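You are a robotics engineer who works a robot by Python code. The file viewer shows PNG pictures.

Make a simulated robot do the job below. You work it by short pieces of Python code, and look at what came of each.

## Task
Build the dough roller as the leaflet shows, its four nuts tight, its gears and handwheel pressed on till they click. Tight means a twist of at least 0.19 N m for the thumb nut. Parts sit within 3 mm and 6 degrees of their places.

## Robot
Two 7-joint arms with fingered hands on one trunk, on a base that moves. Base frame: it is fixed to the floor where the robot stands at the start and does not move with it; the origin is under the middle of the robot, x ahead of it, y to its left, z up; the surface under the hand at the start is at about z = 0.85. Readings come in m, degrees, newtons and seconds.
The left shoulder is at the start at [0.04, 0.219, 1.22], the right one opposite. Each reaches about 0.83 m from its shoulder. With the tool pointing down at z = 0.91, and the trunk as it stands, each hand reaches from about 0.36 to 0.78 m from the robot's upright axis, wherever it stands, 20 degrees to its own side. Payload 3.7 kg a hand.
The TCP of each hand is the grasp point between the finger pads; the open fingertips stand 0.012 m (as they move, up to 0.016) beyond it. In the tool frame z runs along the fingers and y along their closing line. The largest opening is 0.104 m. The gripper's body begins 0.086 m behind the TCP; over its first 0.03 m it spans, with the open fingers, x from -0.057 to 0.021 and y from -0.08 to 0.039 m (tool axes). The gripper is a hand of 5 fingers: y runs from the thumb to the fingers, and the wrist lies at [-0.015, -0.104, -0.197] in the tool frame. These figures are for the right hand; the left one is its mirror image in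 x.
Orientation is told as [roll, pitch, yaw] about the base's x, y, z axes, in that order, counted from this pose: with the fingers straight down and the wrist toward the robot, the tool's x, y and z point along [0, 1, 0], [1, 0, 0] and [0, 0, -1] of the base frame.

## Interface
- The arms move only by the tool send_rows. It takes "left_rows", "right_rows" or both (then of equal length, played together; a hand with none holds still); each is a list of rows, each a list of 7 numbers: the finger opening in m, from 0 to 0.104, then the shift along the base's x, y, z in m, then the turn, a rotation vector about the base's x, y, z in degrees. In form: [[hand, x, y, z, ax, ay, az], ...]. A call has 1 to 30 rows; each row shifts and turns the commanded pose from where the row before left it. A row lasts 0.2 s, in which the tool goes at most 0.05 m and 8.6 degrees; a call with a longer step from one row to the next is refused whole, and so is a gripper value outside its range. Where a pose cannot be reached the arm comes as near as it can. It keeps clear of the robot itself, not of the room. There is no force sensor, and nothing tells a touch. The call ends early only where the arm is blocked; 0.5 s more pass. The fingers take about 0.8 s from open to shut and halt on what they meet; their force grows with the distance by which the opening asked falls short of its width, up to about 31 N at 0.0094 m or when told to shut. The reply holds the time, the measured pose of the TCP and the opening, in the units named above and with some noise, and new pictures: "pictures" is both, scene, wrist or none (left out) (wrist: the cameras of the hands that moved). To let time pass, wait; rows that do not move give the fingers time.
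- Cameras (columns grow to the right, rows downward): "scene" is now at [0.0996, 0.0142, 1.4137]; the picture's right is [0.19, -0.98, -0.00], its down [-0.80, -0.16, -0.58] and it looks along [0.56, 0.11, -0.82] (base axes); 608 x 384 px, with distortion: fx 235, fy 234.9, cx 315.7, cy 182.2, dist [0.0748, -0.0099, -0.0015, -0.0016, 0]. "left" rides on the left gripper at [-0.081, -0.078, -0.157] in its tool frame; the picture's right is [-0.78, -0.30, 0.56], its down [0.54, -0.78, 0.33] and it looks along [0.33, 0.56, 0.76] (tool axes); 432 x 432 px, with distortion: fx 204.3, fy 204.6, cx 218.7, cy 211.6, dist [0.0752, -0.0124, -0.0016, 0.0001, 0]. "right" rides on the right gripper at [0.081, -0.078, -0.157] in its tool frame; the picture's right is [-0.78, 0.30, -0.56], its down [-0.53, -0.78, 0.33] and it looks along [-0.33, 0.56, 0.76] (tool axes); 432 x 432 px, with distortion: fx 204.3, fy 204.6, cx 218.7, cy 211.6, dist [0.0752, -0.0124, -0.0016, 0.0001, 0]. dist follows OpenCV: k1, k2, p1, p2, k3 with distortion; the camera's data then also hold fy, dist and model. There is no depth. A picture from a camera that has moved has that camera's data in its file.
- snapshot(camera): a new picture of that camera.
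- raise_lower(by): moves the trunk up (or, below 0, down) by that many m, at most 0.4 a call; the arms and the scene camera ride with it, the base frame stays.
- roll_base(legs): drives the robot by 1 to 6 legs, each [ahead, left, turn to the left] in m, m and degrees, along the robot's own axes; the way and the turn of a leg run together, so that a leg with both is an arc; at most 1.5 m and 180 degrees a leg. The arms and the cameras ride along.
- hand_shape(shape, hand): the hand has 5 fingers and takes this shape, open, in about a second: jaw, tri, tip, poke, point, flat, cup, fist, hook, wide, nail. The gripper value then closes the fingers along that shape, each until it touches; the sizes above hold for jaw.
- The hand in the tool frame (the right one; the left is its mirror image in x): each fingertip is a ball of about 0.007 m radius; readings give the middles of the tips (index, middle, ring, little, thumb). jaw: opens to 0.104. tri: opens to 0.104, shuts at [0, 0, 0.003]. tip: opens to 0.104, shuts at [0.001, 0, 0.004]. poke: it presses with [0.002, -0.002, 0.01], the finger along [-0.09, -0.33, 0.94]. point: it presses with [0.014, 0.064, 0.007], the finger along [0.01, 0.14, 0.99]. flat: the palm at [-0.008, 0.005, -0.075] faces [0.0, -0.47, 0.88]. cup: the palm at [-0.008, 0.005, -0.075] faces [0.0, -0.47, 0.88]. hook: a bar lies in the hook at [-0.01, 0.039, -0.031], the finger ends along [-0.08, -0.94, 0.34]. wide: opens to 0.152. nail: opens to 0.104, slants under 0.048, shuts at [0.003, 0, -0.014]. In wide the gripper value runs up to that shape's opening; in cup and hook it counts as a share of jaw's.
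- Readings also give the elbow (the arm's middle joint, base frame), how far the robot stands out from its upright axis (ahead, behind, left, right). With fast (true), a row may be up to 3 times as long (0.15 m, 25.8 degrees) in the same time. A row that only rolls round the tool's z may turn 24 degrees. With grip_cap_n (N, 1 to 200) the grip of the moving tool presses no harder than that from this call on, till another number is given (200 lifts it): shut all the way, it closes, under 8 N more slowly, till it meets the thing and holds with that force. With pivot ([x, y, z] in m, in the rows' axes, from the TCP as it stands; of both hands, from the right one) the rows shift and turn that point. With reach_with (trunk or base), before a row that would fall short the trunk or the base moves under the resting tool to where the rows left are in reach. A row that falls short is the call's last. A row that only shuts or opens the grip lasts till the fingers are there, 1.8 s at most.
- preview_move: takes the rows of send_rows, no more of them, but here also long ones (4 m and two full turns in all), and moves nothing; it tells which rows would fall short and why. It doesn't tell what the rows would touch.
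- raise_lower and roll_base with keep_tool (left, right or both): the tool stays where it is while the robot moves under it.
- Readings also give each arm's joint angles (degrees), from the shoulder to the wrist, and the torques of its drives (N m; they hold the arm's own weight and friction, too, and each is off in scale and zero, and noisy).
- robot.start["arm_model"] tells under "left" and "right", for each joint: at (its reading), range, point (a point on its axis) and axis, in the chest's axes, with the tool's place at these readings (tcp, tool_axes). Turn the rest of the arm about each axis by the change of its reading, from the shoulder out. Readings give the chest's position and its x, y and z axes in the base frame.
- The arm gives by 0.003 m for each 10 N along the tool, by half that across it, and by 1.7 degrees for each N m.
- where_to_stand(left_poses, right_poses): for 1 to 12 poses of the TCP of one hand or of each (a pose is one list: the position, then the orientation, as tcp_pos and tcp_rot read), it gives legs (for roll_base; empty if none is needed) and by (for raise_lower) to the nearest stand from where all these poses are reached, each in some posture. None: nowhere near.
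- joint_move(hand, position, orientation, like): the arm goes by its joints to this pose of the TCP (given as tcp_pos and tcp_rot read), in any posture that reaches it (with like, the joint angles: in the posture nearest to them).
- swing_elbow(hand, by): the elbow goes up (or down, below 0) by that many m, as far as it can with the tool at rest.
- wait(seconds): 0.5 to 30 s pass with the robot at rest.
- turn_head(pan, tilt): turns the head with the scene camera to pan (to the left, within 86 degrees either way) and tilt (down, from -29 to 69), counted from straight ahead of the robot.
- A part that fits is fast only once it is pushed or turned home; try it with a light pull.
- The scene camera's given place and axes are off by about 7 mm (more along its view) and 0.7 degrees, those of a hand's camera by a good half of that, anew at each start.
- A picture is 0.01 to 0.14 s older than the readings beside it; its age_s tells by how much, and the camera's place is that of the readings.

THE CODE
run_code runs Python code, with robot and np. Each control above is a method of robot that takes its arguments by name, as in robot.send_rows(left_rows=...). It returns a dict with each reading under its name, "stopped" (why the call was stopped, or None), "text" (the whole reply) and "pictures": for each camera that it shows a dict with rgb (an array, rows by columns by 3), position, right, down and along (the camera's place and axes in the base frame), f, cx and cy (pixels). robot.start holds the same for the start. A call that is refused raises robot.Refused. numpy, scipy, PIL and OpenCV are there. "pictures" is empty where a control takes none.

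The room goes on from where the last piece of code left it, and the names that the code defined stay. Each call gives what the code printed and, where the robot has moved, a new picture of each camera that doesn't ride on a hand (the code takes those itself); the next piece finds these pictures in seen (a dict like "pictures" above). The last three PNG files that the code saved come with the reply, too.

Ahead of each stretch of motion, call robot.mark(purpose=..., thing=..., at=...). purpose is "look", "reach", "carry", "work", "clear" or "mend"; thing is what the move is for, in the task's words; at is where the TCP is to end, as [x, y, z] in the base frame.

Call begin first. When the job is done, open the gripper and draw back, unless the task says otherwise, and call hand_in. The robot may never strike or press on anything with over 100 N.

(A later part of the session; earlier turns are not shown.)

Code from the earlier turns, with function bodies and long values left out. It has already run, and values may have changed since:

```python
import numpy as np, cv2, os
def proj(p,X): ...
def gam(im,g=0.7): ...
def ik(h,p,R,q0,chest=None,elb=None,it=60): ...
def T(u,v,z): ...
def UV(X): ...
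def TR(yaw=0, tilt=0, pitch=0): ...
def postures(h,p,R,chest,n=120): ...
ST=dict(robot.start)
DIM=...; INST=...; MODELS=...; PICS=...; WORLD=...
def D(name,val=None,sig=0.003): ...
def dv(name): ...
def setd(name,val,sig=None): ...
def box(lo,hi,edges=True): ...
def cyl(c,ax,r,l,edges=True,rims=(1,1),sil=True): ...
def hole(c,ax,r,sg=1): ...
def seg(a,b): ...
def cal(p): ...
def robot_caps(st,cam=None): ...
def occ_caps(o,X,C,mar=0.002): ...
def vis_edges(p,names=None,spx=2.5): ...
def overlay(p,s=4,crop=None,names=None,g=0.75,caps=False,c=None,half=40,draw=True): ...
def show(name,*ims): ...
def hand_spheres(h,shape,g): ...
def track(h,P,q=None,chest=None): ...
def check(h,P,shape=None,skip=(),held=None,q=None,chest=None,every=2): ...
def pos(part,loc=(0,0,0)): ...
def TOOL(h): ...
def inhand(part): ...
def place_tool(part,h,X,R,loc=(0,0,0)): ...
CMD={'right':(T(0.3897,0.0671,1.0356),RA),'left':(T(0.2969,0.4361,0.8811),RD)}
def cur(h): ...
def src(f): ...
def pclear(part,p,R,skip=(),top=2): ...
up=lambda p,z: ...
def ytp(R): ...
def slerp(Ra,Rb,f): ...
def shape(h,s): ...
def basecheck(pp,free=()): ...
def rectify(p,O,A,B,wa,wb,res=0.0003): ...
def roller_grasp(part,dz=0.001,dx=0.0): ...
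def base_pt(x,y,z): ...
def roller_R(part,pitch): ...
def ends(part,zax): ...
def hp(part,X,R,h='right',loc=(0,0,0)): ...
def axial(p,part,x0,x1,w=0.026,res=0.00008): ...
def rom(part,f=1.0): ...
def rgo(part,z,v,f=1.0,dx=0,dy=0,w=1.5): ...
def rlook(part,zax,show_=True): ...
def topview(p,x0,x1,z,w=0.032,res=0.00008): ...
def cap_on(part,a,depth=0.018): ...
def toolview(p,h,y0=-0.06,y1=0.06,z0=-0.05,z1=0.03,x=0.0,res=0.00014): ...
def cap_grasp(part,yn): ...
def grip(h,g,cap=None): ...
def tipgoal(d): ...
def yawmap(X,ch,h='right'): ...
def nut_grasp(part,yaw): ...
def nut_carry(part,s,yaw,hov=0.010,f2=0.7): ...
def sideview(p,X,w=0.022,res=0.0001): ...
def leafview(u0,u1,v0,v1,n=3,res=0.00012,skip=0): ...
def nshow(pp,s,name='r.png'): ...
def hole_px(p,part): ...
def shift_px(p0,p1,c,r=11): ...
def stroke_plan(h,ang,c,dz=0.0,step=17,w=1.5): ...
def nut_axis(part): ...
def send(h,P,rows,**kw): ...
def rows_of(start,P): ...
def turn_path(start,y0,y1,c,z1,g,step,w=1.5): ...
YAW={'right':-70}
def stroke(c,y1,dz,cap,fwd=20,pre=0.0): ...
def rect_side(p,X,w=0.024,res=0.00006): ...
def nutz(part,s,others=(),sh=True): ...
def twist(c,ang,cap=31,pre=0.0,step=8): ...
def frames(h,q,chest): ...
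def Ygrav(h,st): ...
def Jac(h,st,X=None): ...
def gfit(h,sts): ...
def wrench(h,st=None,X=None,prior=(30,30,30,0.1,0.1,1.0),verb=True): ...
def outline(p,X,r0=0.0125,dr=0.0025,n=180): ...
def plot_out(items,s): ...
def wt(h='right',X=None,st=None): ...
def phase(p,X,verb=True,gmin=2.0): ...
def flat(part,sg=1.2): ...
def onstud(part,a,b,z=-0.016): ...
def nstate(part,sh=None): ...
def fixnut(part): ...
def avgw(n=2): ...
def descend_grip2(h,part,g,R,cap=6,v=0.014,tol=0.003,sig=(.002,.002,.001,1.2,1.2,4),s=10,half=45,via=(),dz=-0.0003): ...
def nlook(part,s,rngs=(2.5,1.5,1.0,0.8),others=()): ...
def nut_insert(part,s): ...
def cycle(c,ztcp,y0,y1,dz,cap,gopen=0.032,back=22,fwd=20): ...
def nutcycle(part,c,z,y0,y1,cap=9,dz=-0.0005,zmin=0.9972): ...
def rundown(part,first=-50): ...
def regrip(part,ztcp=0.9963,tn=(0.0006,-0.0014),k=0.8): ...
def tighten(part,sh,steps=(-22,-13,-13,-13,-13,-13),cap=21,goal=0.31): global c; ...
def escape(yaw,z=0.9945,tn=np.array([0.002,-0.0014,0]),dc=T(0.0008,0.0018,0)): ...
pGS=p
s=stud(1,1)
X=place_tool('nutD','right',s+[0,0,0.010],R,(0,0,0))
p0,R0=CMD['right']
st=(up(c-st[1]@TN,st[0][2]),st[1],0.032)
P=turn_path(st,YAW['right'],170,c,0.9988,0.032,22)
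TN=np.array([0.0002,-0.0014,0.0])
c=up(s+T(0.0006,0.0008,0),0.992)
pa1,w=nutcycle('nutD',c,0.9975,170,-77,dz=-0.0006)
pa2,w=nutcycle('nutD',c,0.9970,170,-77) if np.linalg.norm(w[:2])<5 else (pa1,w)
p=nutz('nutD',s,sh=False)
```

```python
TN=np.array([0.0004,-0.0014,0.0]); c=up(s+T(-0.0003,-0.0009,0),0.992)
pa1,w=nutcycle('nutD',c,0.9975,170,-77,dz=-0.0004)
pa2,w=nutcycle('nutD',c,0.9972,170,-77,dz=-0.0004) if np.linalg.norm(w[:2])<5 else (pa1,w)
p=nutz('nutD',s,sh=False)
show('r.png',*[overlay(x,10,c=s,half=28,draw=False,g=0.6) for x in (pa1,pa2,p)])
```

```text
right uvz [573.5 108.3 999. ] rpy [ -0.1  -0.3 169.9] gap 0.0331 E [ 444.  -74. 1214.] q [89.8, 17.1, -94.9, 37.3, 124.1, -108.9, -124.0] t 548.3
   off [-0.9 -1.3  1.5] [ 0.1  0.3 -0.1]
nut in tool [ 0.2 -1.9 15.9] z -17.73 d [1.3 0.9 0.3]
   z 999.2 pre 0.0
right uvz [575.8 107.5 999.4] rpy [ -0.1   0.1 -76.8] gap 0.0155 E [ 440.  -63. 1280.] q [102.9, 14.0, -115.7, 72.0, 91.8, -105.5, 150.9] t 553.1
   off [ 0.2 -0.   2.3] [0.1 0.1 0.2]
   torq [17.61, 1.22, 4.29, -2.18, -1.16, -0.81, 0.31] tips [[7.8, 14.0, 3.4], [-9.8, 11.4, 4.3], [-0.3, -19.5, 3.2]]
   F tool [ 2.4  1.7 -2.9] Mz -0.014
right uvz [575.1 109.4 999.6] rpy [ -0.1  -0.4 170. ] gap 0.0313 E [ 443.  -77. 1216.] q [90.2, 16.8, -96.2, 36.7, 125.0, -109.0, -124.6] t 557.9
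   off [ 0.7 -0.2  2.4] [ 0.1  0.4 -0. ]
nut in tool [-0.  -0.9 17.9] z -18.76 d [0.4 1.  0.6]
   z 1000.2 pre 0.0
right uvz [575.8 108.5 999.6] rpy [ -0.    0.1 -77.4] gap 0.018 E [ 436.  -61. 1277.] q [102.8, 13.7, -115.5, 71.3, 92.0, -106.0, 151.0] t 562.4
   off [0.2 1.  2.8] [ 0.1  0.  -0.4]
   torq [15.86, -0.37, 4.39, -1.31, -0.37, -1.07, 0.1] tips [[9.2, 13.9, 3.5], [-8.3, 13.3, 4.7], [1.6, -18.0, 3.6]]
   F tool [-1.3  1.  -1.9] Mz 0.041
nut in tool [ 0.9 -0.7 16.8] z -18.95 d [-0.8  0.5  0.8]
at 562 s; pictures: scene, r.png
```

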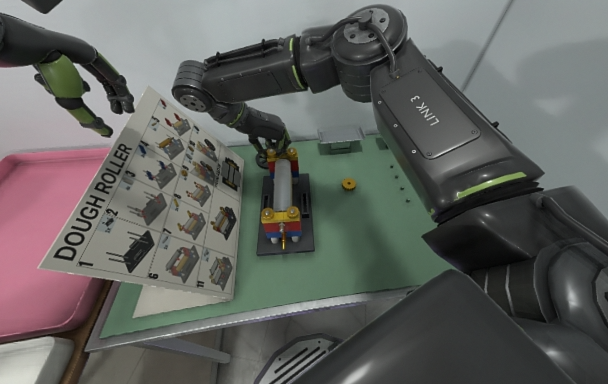

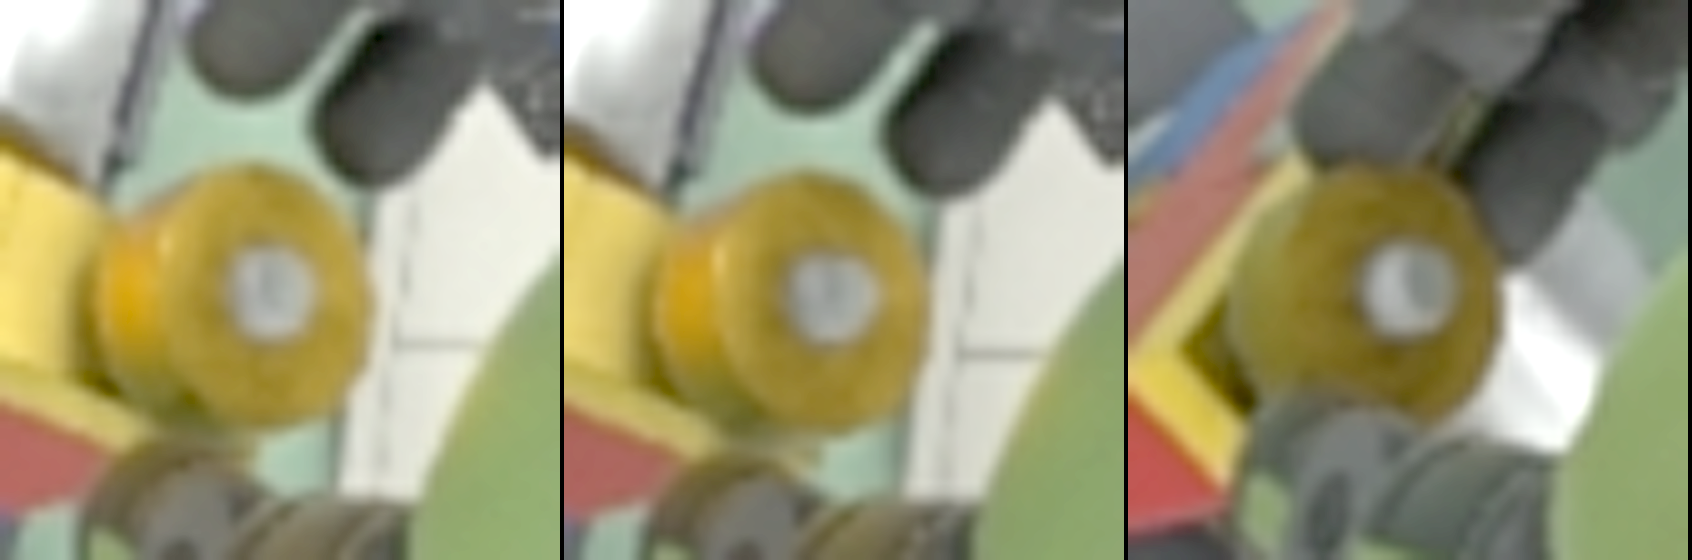

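```python
fixnut('nutD'); TN=np.array([0.0012,-0.0012,0.0])
cycle(c,0.9940,170,0,0,20); wt(X=up(s,0.992)); po=nstate('nutD'); ims=[overlay(po,8,c=s,half=28,draw=False,g=0.6)]
c=up(CMD['right'][0]+CMD['right'][1]@TN,0.992)
for ang in (-45,-25,-25,-25,-25):
    twist(c,ang,cap=20,step=14); w=wt(X=up(s,0.992)); p1=nstate('nutD'); ims.append(overlay(p1,8,c=s,half=28,draw=False,g=0.6))
    if w[5]<-0.14 or np.linalg.norm(w[:2])>5.5 or abs(ST['right_fingertips'][4][0])>0.004: break
show('r.png',*ims[-4:]); print(YAW)
```

```text
right uvz [575.1 110.3 996. ] rpy [ -0.1  -0.3 169.7] gap 0.0321 E [ 445.  -72. 1210.] q [88.8, 16.6, -93.1, 36.2, 122.3, -109.4, -124.3] t 566.6
   off [ 0.3 -0.1  2. ] [ 0.1  0.3 -0.3]
   F tool [0.2 0.2 0.8] Mz 0.007
   nut in tool [ 1.  -1.2 14.3] phase 3.4 amp 0.22 arc 98 rms 0.09
right uvz [575.  110.6 996.9] rpy [  0.1  -0.1 124.9] gap 0.0154 E [ 442. -179. 1216.] q [90.5, 36.0, -94.9, 64.7, 128.8, -77.5, -80.1] t 568.9
   off [-1.1 -0.   2.9] [ 0.   0.1 -0.1]
   torq [16.53, -0.89, 6.35, 0.47, 1.04, 0.25, 0.23] tips [[9.1, 13.8, 4.4], [-8.3, 12.5, 3.7], [-0.6, -18.5, 2.8]]
   F tool [ 0.1  0.9 -1.5] Mz -0.075
   nut in tool [ 0.6 -0.5 14.4] phase 26.7 amp 0.07 arc 48 rms 0.10
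right uvz [575.5 110.6 997.4] rpy [  0.1  -0.2 100.2] gap 0.0151 E [ 432. -226. 1227.] q [92.9, 44.2, -98.7, 79.8, 122.3, -58.4, -53.1] t 570.8
   off [-1.2  0.3  3.4] [0.2 0.2 0.2]
   torq [17.28, -1.24, 9.27, -0.21, 0.88, 1.13, 0.25] tips [[9.1, 13.8, 4.4], [-8.3, 12.5, 3.7], [-0.6, -18.5, 2.8]]
   F tool [-1.2  0.9 -5.8] Mz -0.101
   nut in tool [ 0.7 -0.6 14.6] phase 2.0 amp 0.10 arc 58 rms 0.04
right uvz [576.5 110.2 997. ] rpy [ 0.3 -0.1 75.3] gap 0.014 E [ 419. -245. 1250.] q [100.5, 48.3, -109.0, 93.0, 106.2, -42.3, -15.8] t 571.9
   off [-0.7  0.4  3. ] [0.1 0.3 0.3]
   torq [16.15, -0.75, 8.96, -1.19, 0.12, 1.34, 0.24] tips [[9.3, 13.6, 4.4], [-9.2, 12.3, 4.2], [-2.2, -17.6, 3.0]]
   F tool [-1.3 -0.4 -6. ] Mz -0.114
   nut in tool [ 0.8 -1.3 13.9] phase: too few 2
right uvz [578.1 108.2 996.9] rpy [-0.1 -0.4 50.1] gap 0.0136 E [ 412. -245. 1283.] q [110.0, 46.8, -120.4, 102.7, 78.7, -38.8, 35.0] t 573.0
   off [ 0.7 -0.9  2.9] [ 0.3 -0.3  0.1]
   torq [14.77, -3.57, 8.18, 0.03, 0.17, 1.04, 0.41] tips [[8.6, 13.6, 3.7], [-9.8, 10.6, 2.3], [-2.2, -17.6, 3.0]]
   F tool [ 2.5 -2.  -5.6] Mz -0.194
   nut in tool [ 3.4 -1.6 15.1] phase: too few 6
{'right': 50}
at 573 s; pictures: scene, r.png
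```

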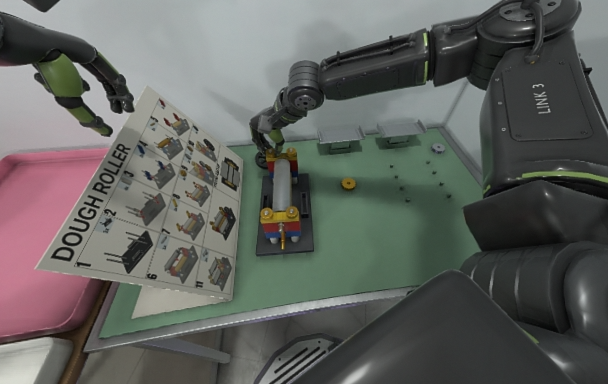

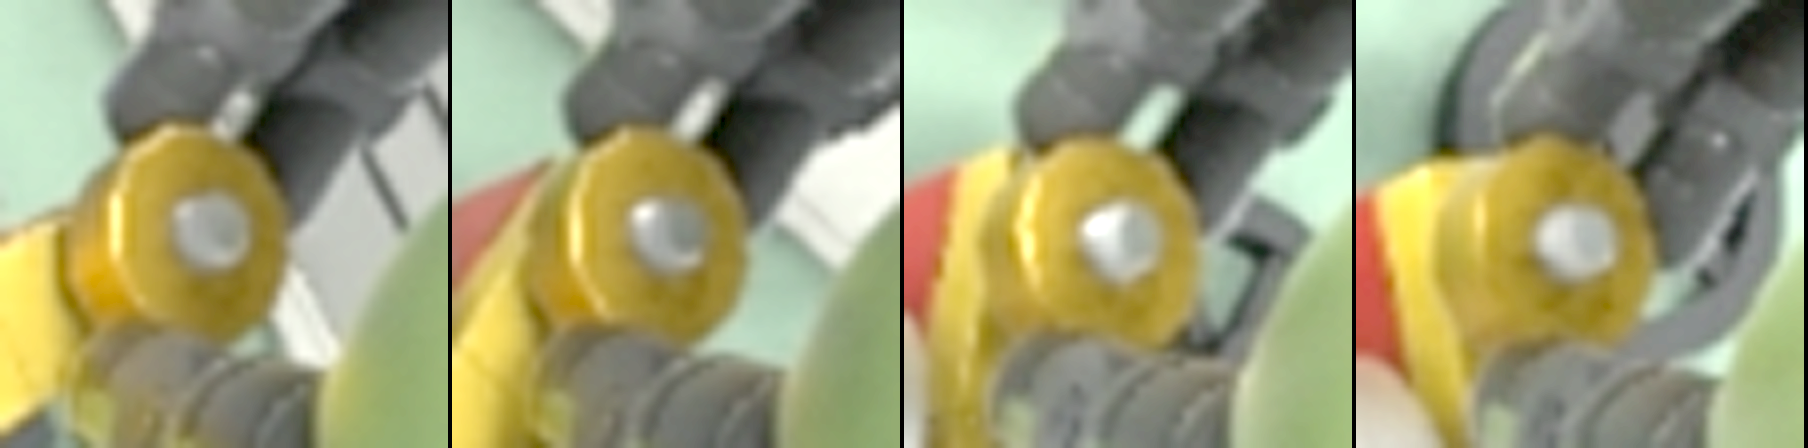

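```python
sh=regrip('nutD',ztcp=0.9952,tn=(0.0018,-0.0010)); tighten('nutD',sh,steps=(-20,-8,-8,-8,-7,-7),cap=24,goal=0.33)
```

```text
right uvz [576.6 109.1 997.1] rpy [ 0.2 -0.1 50.1] gap 0.0329 E [ 416. -242. 1279.] q [109.9, 46.6, -120.3, 103.0, 78.2, -39.0, 35.8] t 575.2
   tips [[0.0092, 0.0222, 0.0042], [-0.0088, 0.0241, 0.0038], [-0.0256, -0.0072, -0.0545], [-0.036, -0.0089, -0.0624], [0.0003, -0.0254, 0.0029]]
   nut in tool [ 0.3 -0.5 14.6] shift [ 1.2 -0.5 -1.2] phase: too few 0
   F tool [0.5 1.1 1. ] Mz -0.074
right uvz [577.8 109.  996. ] rpy [ 0.1 -0.1 50.2] gap 0.0329 E [ 416. -241. 1284.] q [109.7, 46.7, -120.3, 102.8, 78.4, -38.9, 35.4] t 575.8
   off [-0.8  0.4  3.2] [0.1 0.  0.2]
right uvz [577.1 109.  994.2] rpy [ 0.1 -0.5 30. ] gap 0.0135 E [ 422. -227. 1286.] q [110.2, 43.5, -120.5, 106.8, 63.0, -50.4, 68.5] t 577.7
   off [-1.4  1.   1.4] [ 0.4 -0.3  0. ]
   torq [12.88, -1.37, 5.81, -2.34, -0.87, -0.13, 0.13] tips [[8.6, 13.0, 3.7], [-8.9, 12.6, 4.2], [-5.0, -17.4, 0.9]]
   F tool [-2.5  1.5 -0.4] Mz -0.082
   nut in tool [ 1.4 -1.3 12.7] phase 3.9 amp 0.15 arc 66 rms 0.04
right uvz [578.8 106.1 995.6] rpy [ 0.3 -0.1 21.8] gap 0.0124 E [ 424. -221. 1287.] q [109.7, 41.9, -119.6, 107.2, 60.9, -56.3, 77.8] t 578.6
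   off [ 0.3 -1.7  2.8] [ 0.3  0.1 -0.2]
   torq [14.24, -1.71, 6.55, -1.76, -0.84, 0.47, 0.27] tips [[11.1, 13.1, 4.8], [-10.5, 9.3, 1.8], [-2.8, -17.6, 1.7]]
   F tool [ 0.4  1.9 -1.5] Mz -0.052
   nut in tool [ 3.6 -1.9 12.9] phase 2.8 amp 0.11 arc 50 rms 0.04
right uvz [578.2 105.3 995.4] rpy [-0.2  0.  13.9] gap 0.0127 E [ 427. -205. 1294.] q [109.9, 39.4, -119.9, 107.1, 60.2, -61.9, 86.6] t 579.5
   off [-0.2 -2.3  2.6] [-0.2 -0.1 -0.1]
   torq [13.91, -2.71, 7.1, -0.93, -0.81, 0.77, 0.51] tips [[5.7, 14.3, 4.0], [-9.4, 8.5, 2.3], [-1.8, -17.5, 1.8]]
   F tool [ 3.4  1.7 -1.1] Mz -0.235
   nut in tool [ 4.4 -1.5 13.5] phase: too few 10
right uvz [577.8 102.2 994.2] rpy [-0.2 -0.1  5.7] gap 0.012 E [ 430. -191. 1294.] q [109.2, 37.3, -119.2, 106.6, 60.3, -67.9, 94.5] t 580.4
   off [-0.5 -5.2  1.4] [-0.2 -0.1 -0.3]
   torq [13.91, -4.43, 8.47, -1.31, -1.22, 1.77, 0.6] tips [[4.8, 14.0, 3.6], [-8.6, 6.2, 0.6], [-1.9, -16.0, 2.6]]
   F tool [8.6 3.6 0.2] Mz -0.096
   nut in tool [ 7.4 -1.4 12.6] phase: too few 0
{'right': 6}
at 580 s; pictures: scene, r.png
```

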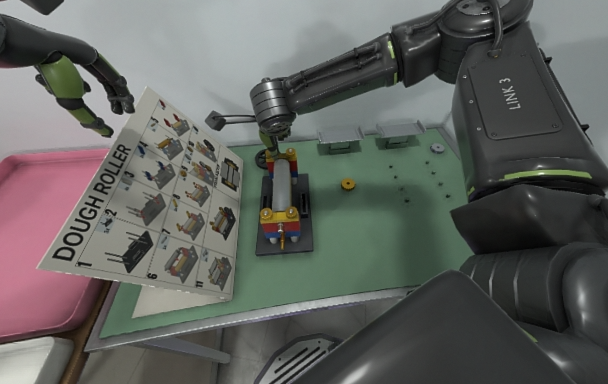

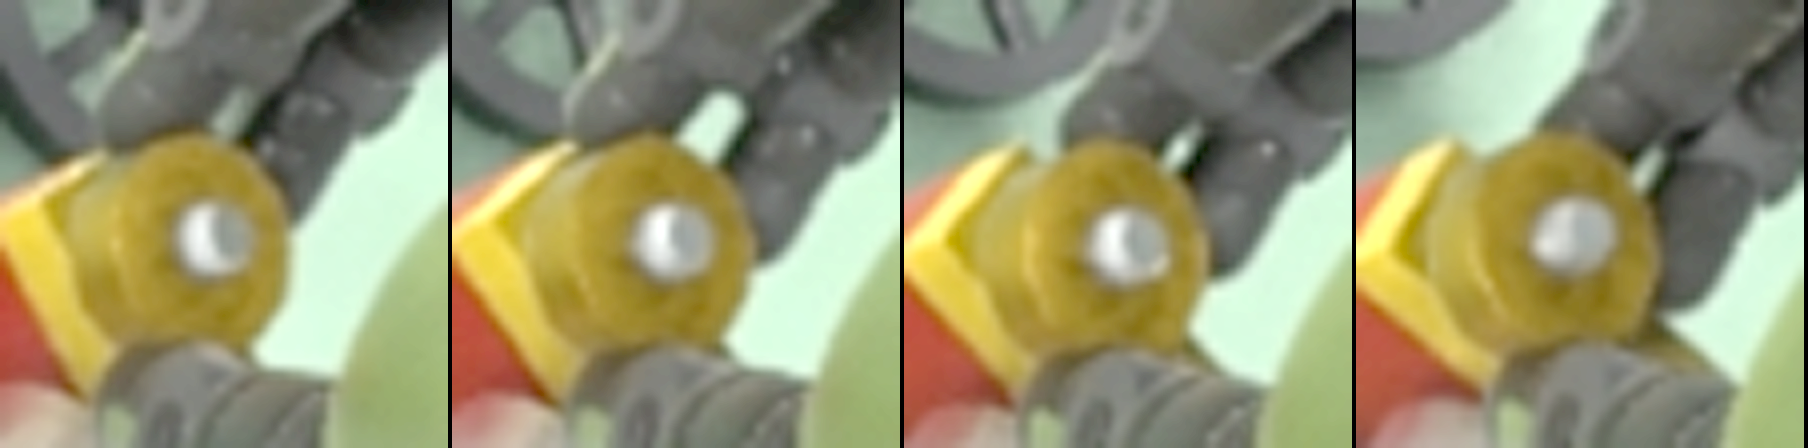

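```python
sh=regrip('nutD',ztcp=0.9953,tn=(0.0004,-0.0010)); tighten('nutD',sh,steps=(-20,-8,-8,-8,-7,-7),cap=22,goal=0.33)
```

```text
right uvz [578.  107.  995.9] rpy [-0.1  0.1  5.9] gap 0.0337 E [ 429. -190. 1292.] q [109.3, 37.1, -119.0, 106.6, 60.4, -67.7, 94.6] t 581.7
   tips [[0.0075, 0.0231, 0.0038], [-0.0096, 0.0245, 0.0034], [-0.0255, -0.0055, -0.0584], [-0.037, -0.008, -0.0633], [0.0001, -0.0252, 0.0033]]
   nut in tool [ 2.3 -1.6 14.2] shift [-0.6  1.5 -0.6] phase 25.9 amp 0.18 arc 142 rms 0.08
   F tool [-0.3 -0.  -0.4] Mz 0.069
right uvz [577.1 108.8 994.4] rpy [-0.1  0.1  5.9] gap 0.0331 E [ 430. -191. 1293.] q [109.1, 36.8, -119.0, 106.5, 60.3, -67.8, 94.8] t 582.3
   off [-0.5 -0.1  2.3] [-0.1  0.1 -0.1]
right uvz [577.1 108.2 995.9] rpy [  0.2  -0.1 -13.9] gap 0.0132 E [ 438. -156. 1294.] q [108.0, 30.5, -117.8, 102.3, 64.9, -80.0, 111.8] t 584.6
   off [-0.1 -0.3  3.8] [ 0.2 -0.1  0.1]
   torq [13.6, -1.49, 5.32, -0.42, -0.12, -0.58, 0.15] tips [[9.3, 10.8, 4.1], [-7.3, 14.2, 3.4], [-4.2, -17.5, 1.4]]
   F tool [-2.2 -2.6 -1.8] Mz -0.155
   nut in tool [-0.4 -1.  12.8] phase: too few 9
right uvz [577.1 108.8 994.7] rpy [  0.   -0.2 -21.6] gap 0.0131 E [ 437. -140. 1295.] q [107.1, 28.0, -116.9, 99.8, 67.3, -84.6, 117.4] t 585.5
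   off [0.1 0.4 2.6] [-0.  -0.2  0.4]
   torq [12.8, -0.06, 4.89, 0.16, 0.41, -0.97, 0.34] tips [[9.3, 10.8, 4.1], [-10.4, 15.1, 4.6], [-6.0, -18.2, 2.7]]
   F tool [-4.  -3.4 -1. ] Mz -0.455
   nut in tool [-1.5 -0.6 13.3] phase: too few 1
{'right': -22}
at 586 s; pictures: scene, r.png
```

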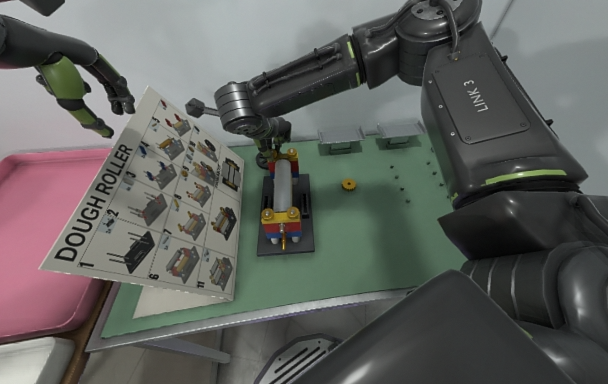

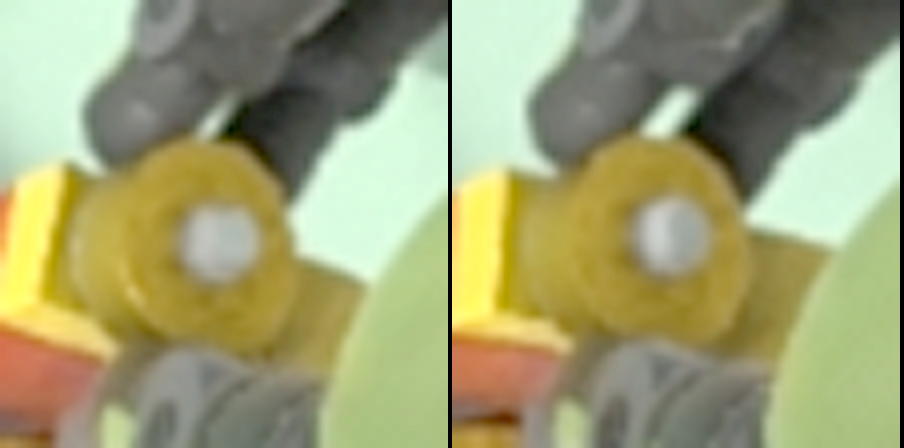

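```python
w=avgw(1)
robot.mark(purpose='clear',thing='thumb nut',at=[float(x) for x in up(s,1.05)])
grip('right',0.034,6); wt(X=up(s,0.992)); po=nstate('nutD'); show('r.png',overlay(po,2.2,g=0.7),overlay(po,12,c=s,half=35,g=0.6))
```

```text
Mz [np.float64(-0.455), np.float64(-0.133)] Fx [np.float64(-4.0), np.float64(-9.5)] lag [0.4, 0.2] thumb [-6.0, 12.8] J7 [0.34, -0.18]
right uvz [576.5 108.7 995.9] rpy [ -0.2   0.1 -22.2] gap 0.0352 E [ 437. -140. 1295.] q [107.1, 28.0, -116.8, 99.5, 67.9, -85.0, 117.5] t 588.3
   tips [[0.0089, 0.024, 0.0039], [-0.0097, 0.0243, 0.0035], [-0.0252, -0.0073, -0.0557], [-0.0363, -0.0079, -0.0621], [0.0007, -0.0252, 0.003]]
   F tool [-0.2 -0.5 -0.9] Mz 0.022
   nut in tool [ 1.   0.3 13.8] phase 9.9 amp 0.13 arc 54 rms 0.07
at 588 s; pictures: scene, r.png
```

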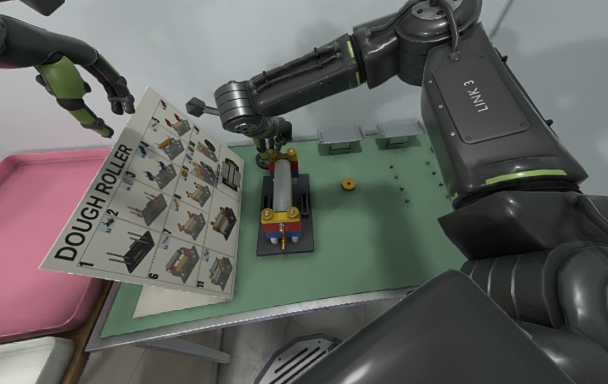

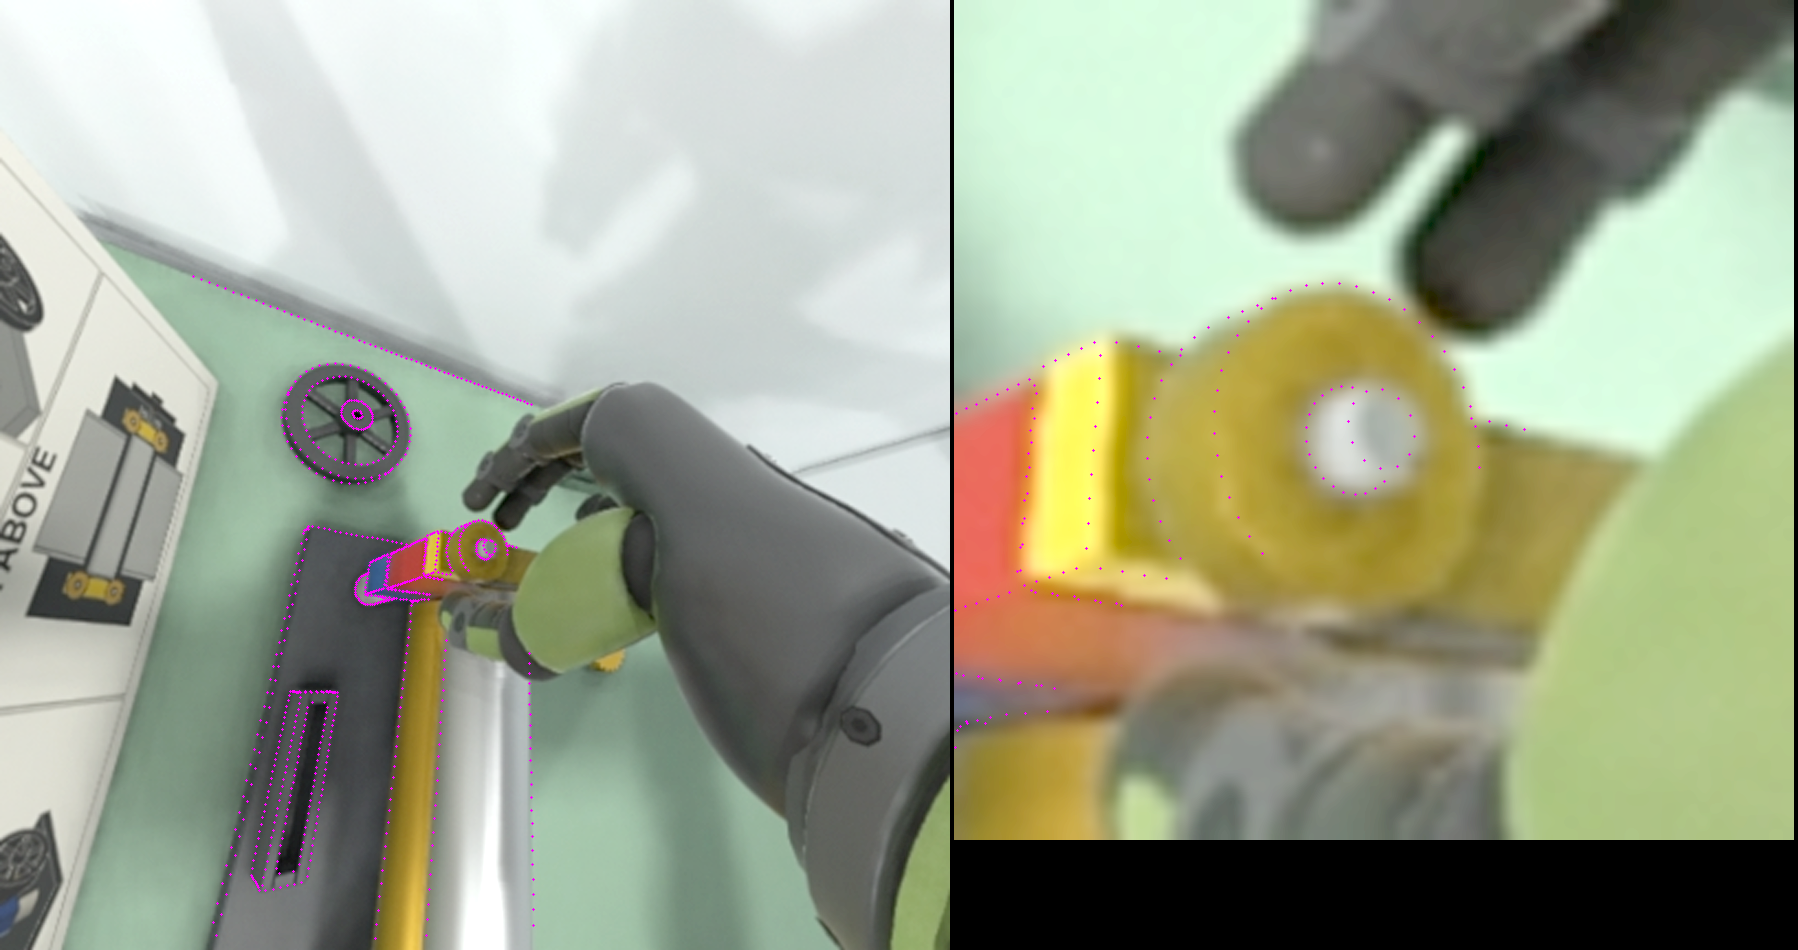

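```python
robot.mark(purpose='work',thing='thumb nut',at=[float(x) for x in up(s,0.996)])
TN=np.array([0.0010,-0.0012,0.0]); c=up(s+T(0.0,-0.0003,0),0.992)
cycle(c,0.9928,36,0,0,20); wt(X=up(s,0.992)); po=nstate('nutD')
a,B=TOOL('right'); e=B.T@(pos('nutD')-a); sh=0.7*B[:,0]*(e[0]-0.0010); sh[2]=0.0
tighten('nutD',sh,steps=(-20,-7,-7),cap=22,goal=0.30)
grip('right',0.034,6); wt(X=up(s,0.992)); po=nstate('nutD')
```

```text
right uvz [576.9 109.1 996.1] rpy [ 0.1  0.1 35.8] gap 0.0323 E [ 418. -234. 1286.] q [109.4, 44.7, -119.6, 105.9, 66.1, -47.3, 59.8] t 590.6
   off [-0.7 -0.4  3.3] [-0.   0.1 -0.2]
   F tool [0.  1.1 0.6] Mz -0.064
   nut in tool [ 0.8 -0.6 13.6] phase 7.6 amp 0.20 arc 84 rms 0.05
right uvz [576.5 108.9 996. ] rpy [ 0.1 -0.3 15.9] gap 0.0155 E [ 426. -210. 1290.] q [109.7, 40.1, -119.2, 107.8, 60.0, -61.1, 85.0] t 592.5
   off [-1.  -0.   3.2] [ 0.2 -0.2 -0.1]
   torq [12.28, -0.82, 5.36, -0.82, -0.3, -0.33, 0.06] tips [[9.6, 12.1, 5.1], [-9.1, 13.9, 3.0], [-2.7, -18.4, 2.3]]
   F tool [-2.2 -2.2 -1. ] Mz -0.010
   nut in tool [ 0.6 -0.6 13.7] phase 9.0 amp 0.08 arc 56 rms 0.07
right uvz [576.7 109.6 996. ] rpy [ 0.3 -0.1  9.1] gap 0.0143 E [ 430. -200. 1294.] q [109.1, 37.9, -119.2, 107.1, 59.7, -65.4, 92.3] t 593.4
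   off [-0.7  0.8  3.2] [0.3 0.  0.1]
   torq [13.52, -0.24, 4.84, -0.92, -0.42, -0.79, 0.12] tips [[8.4, 11.5, 4.1], [-9.1, 13.9, 3.0], [-2.7, -18.4, 2.3]]
   F tool [-3.7 -1.9 -2. ] Mz -0.135
   nut in tool [-0.6 -0.8 13.7] phase 5.6 amp 0.23 arc 44 rms 0.05
right uvz [577.  109.  996.1] rpy [ 0.1 -0.3  2.2] gap 0.0143 E [ 432. -186. 1295.] q [108.7, 35.9, -118.5, 106.3, 60.5, -70.3, 98.4] t 594.2
   off [-0.2  0.4  3.3] [ 0.2 -0.3  0.2]
   torq [13.48, -0.59, 5.1, -1.11, -0.57, -0.95, 0.22] tips [[7.8, 12.2, 4.1], [-8.6, 12.1, 2.8], [-1.8, -17.8, 2.2]]
   F tool [-3.4 -0.9 -2.2] Mz -0.256
   nut in tool [-0.  -0.9 14.3] phase 24.0 amp 0.09 arc 32 rms 0.03
{'right': 2}
right uvz [575.5 107.4 996.6] rpy [ 0.  -0.2  2. ] gap 0.0364 E [ 432. -186. 1295.] q [108.7, 35.9, -118.5, 106.2, 60.7, -70.4, 98.3] t 595.5
   tips [[0.0085, 0.0255, 0.0041], [-0.0095, 0.024, 0.0043], [-0.0262, -0.0079, -0.0581], [-0.0366, -0.0078, -0.0627], [0.0006, -0.0262, 0.0023]]
   F tool [-0.  -0.1 -0.5] Mz 0.004
   nut in tool [ 1.6 -0.7 14.4] phase 29.0 amp 0.15 arc 110 rms 0.07
at 595 s; pictures: scene, r.png
```

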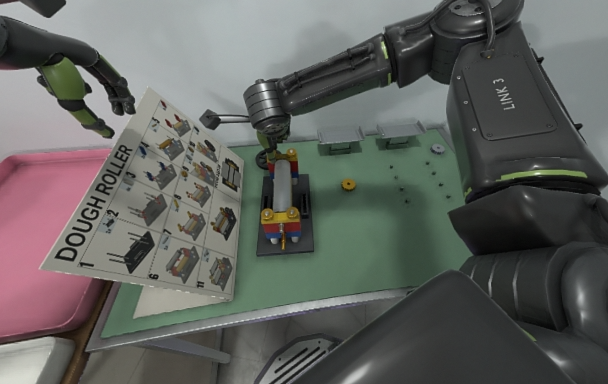

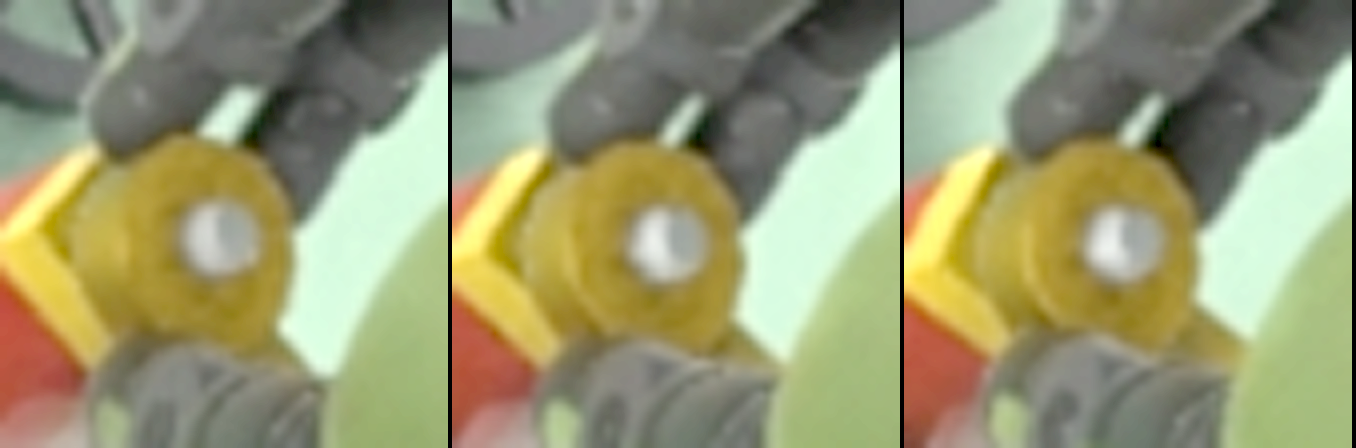

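```python
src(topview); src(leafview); print(MODELS.keys()); 
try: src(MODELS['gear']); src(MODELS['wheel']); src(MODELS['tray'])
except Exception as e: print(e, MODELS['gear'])
print({k:round(dv(k)*1e3,2) for k in D})
X=pos('gearS',(0,0,dv('gH') if 'gH' in D else 0.0118))
show('r.png',gam(rectify(pGS,X,T(0,-1,0),T(-1,0,0),0.03,0.03,0.0001),0.6))
```

```text
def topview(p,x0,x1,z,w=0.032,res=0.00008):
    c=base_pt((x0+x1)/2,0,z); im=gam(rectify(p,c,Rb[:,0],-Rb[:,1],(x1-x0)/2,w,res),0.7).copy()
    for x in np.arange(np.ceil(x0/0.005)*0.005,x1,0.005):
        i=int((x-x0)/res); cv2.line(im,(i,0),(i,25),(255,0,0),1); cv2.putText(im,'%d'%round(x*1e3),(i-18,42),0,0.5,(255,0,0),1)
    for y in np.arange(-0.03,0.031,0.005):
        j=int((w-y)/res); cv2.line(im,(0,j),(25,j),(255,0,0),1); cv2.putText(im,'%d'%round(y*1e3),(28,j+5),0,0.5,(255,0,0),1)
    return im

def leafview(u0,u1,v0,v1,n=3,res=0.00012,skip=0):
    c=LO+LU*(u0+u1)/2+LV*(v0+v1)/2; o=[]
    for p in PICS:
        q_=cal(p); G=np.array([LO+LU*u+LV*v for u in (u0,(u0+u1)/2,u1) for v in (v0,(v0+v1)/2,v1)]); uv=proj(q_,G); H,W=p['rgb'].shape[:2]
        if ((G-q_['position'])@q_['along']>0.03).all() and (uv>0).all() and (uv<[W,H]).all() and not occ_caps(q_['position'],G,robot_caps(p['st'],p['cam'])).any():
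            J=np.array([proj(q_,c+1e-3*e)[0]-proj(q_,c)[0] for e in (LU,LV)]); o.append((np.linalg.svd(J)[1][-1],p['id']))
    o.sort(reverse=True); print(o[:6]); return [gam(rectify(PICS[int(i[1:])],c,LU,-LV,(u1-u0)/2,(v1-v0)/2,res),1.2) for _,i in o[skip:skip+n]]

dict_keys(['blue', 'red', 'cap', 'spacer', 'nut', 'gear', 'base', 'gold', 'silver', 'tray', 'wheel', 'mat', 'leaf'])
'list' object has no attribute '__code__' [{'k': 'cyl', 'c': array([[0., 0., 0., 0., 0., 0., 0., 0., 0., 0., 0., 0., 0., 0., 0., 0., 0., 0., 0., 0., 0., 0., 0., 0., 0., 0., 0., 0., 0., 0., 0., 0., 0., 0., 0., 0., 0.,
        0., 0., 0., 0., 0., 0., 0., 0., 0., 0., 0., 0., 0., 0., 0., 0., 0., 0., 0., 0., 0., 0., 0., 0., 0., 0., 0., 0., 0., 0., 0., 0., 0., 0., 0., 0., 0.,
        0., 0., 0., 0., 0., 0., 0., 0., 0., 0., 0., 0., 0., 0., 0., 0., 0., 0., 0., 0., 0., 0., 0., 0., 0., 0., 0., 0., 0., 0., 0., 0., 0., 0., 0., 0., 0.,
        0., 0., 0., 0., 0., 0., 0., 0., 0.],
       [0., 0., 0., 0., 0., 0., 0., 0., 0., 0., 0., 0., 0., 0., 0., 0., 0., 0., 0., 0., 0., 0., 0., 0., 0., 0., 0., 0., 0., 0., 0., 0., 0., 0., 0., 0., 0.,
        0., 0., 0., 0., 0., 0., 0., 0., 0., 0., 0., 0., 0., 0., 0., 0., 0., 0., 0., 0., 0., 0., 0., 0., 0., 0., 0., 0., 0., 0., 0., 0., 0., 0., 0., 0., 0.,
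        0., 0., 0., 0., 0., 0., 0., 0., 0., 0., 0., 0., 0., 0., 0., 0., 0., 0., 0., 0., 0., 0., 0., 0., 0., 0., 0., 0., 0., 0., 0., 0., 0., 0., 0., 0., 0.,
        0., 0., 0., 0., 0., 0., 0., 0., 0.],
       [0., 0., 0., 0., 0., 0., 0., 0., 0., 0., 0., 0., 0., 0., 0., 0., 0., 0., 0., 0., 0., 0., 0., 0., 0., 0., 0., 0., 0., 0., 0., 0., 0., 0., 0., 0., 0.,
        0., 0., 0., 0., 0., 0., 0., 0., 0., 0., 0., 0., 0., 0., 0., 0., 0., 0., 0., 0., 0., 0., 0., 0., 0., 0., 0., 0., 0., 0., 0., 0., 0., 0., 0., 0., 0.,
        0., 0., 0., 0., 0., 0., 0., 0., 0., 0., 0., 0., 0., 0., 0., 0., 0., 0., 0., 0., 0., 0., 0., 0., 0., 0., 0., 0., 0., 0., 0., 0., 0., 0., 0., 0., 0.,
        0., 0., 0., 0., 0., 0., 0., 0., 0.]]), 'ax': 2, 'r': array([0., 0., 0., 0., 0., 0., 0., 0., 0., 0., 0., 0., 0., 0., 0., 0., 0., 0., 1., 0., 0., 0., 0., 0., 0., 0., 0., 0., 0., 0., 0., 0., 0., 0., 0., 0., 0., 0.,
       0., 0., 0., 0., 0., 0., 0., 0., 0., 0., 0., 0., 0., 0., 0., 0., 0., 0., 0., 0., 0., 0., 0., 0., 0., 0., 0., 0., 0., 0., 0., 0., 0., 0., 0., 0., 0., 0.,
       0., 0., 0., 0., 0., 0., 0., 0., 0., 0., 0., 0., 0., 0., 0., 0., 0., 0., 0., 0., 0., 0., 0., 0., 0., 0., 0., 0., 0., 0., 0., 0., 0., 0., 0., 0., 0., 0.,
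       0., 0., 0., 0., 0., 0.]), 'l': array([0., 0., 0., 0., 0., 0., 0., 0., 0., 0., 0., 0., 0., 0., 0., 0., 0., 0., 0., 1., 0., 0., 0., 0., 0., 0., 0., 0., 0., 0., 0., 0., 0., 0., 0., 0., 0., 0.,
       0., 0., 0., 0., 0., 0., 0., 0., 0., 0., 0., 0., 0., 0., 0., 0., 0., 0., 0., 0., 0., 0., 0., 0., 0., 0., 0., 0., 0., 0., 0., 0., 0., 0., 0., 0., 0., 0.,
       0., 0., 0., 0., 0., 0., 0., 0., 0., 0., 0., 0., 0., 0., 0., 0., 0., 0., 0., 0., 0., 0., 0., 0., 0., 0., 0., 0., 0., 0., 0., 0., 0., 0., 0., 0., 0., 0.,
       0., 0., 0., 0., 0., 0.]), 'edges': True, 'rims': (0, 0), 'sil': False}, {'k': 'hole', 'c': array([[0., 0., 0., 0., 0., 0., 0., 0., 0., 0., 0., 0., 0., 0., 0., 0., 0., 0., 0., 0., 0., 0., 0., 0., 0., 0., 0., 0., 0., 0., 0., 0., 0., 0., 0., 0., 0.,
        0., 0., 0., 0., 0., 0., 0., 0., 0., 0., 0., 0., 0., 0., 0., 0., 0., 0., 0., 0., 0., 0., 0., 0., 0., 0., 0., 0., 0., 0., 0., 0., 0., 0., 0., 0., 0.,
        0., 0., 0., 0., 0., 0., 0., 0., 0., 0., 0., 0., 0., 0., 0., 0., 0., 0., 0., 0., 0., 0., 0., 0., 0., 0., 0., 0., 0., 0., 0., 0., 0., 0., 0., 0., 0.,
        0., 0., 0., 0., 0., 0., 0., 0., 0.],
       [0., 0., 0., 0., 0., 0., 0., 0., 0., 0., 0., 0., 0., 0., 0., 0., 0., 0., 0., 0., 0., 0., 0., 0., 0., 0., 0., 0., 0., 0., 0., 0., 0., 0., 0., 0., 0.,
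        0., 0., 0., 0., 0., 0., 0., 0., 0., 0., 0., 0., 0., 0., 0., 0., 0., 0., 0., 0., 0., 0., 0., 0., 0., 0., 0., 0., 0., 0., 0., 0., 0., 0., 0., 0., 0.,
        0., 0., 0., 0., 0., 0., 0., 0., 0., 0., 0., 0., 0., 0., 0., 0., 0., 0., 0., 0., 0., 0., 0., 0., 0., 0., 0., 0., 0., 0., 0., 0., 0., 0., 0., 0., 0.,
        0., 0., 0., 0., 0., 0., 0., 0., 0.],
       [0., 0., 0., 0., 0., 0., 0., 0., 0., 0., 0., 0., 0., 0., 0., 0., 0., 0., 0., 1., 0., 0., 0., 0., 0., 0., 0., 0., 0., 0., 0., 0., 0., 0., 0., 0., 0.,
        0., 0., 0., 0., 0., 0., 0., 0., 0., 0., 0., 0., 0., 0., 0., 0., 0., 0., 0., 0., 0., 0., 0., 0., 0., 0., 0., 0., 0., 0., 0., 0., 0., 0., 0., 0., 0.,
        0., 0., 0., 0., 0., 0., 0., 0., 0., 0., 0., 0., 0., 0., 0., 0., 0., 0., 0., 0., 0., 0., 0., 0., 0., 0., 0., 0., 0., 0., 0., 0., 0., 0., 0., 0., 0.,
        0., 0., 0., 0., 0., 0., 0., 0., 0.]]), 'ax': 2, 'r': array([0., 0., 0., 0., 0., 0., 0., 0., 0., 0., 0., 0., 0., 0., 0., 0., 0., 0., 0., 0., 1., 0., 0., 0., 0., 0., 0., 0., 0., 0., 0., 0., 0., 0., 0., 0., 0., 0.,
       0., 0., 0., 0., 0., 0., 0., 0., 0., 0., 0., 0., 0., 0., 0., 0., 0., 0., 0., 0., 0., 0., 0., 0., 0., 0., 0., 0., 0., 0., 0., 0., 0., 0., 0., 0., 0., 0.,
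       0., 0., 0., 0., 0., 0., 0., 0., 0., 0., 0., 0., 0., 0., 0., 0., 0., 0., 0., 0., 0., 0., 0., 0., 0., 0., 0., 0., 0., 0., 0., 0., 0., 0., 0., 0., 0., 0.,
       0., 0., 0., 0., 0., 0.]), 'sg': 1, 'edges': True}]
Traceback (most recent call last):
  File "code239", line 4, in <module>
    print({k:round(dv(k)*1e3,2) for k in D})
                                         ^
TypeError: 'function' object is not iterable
at 595 s; pictures: none, as the robot has not moved
```

```python
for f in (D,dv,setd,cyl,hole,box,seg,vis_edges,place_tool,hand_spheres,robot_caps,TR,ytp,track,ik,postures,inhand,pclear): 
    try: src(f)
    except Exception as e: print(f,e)
print({k:round(dv(k)*1e3,2) for k in DIM})
def bestviews(X,r,n=3,t0=0):
    o=[]
    for p in PICS:
        if p['st']['t']<t0: continue
        q_=cal(p); G=X+r*np.array([[0,0,0],[1,0,0],[-1,0,0],[0,1,0],[0,-1,0]]); H,W=p['rgb'].shape[:2]
        if ((G-q_['position'])@q_['along']>0.03).all():
            uv=proj(q_,G)
            if (uv>0).all() and (uv<[W,H]).all() and not occ_caps(q_['position'],G,robot_caps(p['st'],p['cam'])).any():
                J=np.array([proj(q_,X+1e-3*e)[0]-proj(q_,X)[0] for e in np.eye(3)[:2]]); o.append((round(np.linalg.svd(J)[1][-1],2),p['id']))
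    o.sort(reverse=True); print(o[:n]); return [PICS[int(i[1:])] for _,i in o[:n]]
ims=[]
for part,h,r in (('gearS',0.0118,0.016),('gearG',0.0118,0.02)):
    X=pos(part,(0,0,h)); ims+=[gam(rectify(p,X,T(0,-1,0),T(-1,0,0),0.03,0.03,0.000125),0.7) for p in bestviews(X,r,2)]
show('r.png',*ims)
X=pos('wheel',(0,0,0.020)); show('r2.png',*[gam(rectify(p,X,T(0,-1,0),T(-1,0,0),0.05,0.05,0.00017),0.55) for p in bestviews(X,0.03,3)])
```

```text
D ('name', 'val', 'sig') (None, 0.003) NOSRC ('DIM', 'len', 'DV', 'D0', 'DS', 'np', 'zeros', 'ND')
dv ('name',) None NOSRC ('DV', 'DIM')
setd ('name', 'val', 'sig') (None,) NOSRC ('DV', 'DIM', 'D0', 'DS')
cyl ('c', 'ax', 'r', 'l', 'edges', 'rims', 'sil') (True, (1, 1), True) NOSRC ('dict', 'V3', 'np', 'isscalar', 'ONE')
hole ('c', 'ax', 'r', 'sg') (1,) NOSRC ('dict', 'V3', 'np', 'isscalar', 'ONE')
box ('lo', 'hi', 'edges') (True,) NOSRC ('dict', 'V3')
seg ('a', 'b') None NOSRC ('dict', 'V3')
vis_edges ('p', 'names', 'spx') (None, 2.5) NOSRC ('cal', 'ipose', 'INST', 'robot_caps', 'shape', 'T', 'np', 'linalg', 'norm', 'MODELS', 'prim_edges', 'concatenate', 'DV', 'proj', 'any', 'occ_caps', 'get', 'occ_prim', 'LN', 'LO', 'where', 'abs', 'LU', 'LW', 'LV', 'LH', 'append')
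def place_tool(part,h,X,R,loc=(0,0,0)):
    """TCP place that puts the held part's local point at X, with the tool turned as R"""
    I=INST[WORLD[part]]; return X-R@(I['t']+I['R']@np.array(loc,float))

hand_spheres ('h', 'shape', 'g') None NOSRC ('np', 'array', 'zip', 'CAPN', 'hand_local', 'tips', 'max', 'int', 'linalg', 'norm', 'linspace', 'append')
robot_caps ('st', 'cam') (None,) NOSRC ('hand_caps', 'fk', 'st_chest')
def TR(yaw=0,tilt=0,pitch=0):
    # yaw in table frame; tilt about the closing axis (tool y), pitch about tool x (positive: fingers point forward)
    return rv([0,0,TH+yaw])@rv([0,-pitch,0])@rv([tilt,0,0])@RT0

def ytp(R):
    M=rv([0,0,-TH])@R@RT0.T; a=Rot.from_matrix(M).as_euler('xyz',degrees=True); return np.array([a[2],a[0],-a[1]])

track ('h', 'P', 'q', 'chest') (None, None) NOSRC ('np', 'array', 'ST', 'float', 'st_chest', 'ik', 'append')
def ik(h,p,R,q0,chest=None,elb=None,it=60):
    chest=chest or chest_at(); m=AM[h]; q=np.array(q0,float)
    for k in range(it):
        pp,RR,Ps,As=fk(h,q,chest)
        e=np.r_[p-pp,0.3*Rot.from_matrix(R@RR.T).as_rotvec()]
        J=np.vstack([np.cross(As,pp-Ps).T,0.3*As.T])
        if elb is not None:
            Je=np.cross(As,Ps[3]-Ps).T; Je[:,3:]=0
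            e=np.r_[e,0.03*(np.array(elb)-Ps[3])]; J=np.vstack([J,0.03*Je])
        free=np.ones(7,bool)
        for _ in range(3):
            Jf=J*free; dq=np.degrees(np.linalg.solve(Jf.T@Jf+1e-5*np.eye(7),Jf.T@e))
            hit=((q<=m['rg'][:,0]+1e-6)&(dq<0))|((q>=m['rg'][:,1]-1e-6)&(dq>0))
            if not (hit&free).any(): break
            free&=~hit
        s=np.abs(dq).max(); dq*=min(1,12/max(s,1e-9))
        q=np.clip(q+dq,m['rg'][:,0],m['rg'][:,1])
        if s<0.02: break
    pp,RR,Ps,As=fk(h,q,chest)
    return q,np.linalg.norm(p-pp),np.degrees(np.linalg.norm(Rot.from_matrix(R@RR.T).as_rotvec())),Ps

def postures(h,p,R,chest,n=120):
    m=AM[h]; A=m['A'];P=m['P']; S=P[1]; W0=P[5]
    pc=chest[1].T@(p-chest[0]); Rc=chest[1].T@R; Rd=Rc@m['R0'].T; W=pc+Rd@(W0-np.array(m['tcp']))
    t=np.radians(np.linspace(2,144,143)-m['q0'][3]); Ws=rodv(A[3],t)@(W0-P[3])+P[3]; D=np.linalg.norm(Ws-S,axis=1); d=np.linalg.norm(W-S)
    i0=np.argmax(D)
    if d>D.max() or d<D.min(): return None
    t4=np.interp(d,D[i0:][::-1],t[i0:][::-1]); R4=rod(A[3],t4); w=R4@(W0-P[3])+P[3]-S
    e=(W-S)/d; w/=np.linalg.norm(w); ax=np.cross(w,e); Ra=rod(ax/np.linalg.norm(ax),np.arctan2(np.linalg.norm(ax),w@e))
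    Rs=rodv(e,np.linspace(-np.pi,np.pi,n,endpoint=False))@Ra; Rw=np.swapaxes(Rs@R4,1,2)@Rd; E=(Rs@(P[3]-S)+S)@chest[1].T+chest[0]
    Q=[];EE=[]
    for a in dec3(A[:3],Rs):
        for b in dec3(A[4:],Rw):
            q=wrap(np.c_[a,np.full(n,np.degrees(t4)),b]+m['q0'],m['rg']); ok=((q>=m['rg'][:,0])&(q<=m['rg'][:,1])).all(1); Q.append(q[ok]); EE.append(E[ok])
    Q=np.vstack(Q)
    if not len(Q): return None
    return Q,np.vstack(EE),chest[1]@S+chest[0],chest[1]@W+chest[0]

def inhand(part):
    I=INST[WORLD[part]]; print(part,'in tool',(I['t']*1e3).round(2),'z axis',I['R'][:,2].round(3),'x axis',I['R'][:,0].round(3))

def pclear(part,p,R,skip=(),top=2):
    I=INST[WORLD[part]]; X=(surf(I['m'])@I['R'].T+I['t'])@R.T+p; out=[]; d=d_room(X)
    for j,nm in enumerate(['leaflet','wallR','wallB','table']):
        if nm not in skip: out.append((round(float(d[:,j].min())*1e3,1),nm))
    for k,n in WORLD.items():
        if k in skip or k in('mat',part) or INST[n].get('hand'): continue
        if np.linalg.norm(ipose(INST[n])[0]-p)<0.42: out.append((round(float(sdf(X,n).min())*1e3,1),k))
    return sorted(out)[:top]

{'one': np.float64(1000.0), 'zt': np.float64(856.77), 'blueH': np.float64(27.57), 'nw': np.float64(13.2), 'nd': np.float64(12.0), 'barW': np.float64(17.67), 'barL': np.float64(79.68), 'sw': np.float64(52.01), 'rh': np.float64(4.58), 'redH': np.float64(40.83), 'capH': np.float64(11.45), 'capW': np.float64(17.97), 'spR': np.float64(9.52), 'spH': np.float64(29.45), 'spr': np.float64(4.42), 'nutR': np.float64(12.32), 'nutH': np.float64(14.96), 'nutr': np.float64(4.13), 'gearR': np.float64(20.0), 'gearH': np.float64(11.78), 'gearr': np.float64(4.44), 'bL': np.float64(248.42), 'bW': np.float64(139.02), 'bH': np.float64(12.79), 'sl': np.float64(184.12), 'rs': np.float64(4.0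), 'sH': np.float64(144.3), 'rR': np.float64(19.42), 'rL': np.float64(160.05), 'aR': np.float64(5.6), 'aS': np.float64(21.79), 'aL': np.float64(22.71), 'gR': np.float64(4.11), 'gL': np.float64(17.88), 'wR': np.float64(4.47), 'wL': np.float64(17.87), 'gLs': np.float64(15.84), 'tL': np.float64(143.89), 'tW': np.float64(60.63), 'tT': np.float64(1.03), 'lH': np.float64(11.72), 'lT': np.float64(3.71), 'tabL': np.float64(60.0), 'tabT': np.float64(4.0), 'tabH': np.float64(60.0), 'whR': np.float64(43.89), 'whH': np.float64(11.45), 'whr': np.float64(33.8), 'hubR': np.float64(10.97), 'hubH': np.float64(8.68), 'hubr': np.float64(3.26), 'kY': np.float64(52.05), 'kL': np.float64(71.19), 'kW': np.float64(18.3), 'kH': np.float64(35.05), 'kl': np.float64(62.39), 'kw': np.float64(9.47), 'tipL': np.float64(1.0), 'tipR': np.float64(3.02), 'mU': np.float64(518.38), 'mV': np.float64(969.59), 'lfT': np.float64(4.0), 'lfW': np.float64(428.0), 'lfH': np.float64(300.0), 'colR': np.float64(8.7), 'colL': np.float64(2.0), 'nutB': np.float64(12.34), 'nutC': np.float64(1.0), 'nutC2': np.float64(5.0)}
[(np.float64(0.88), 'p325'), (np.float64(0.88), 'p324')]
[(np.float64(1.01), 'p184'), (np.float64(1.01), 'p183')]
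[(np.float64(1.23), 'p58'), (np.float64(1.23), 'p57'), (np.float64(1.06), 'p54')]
at 595 s; pictures: r.png, r2.png
```

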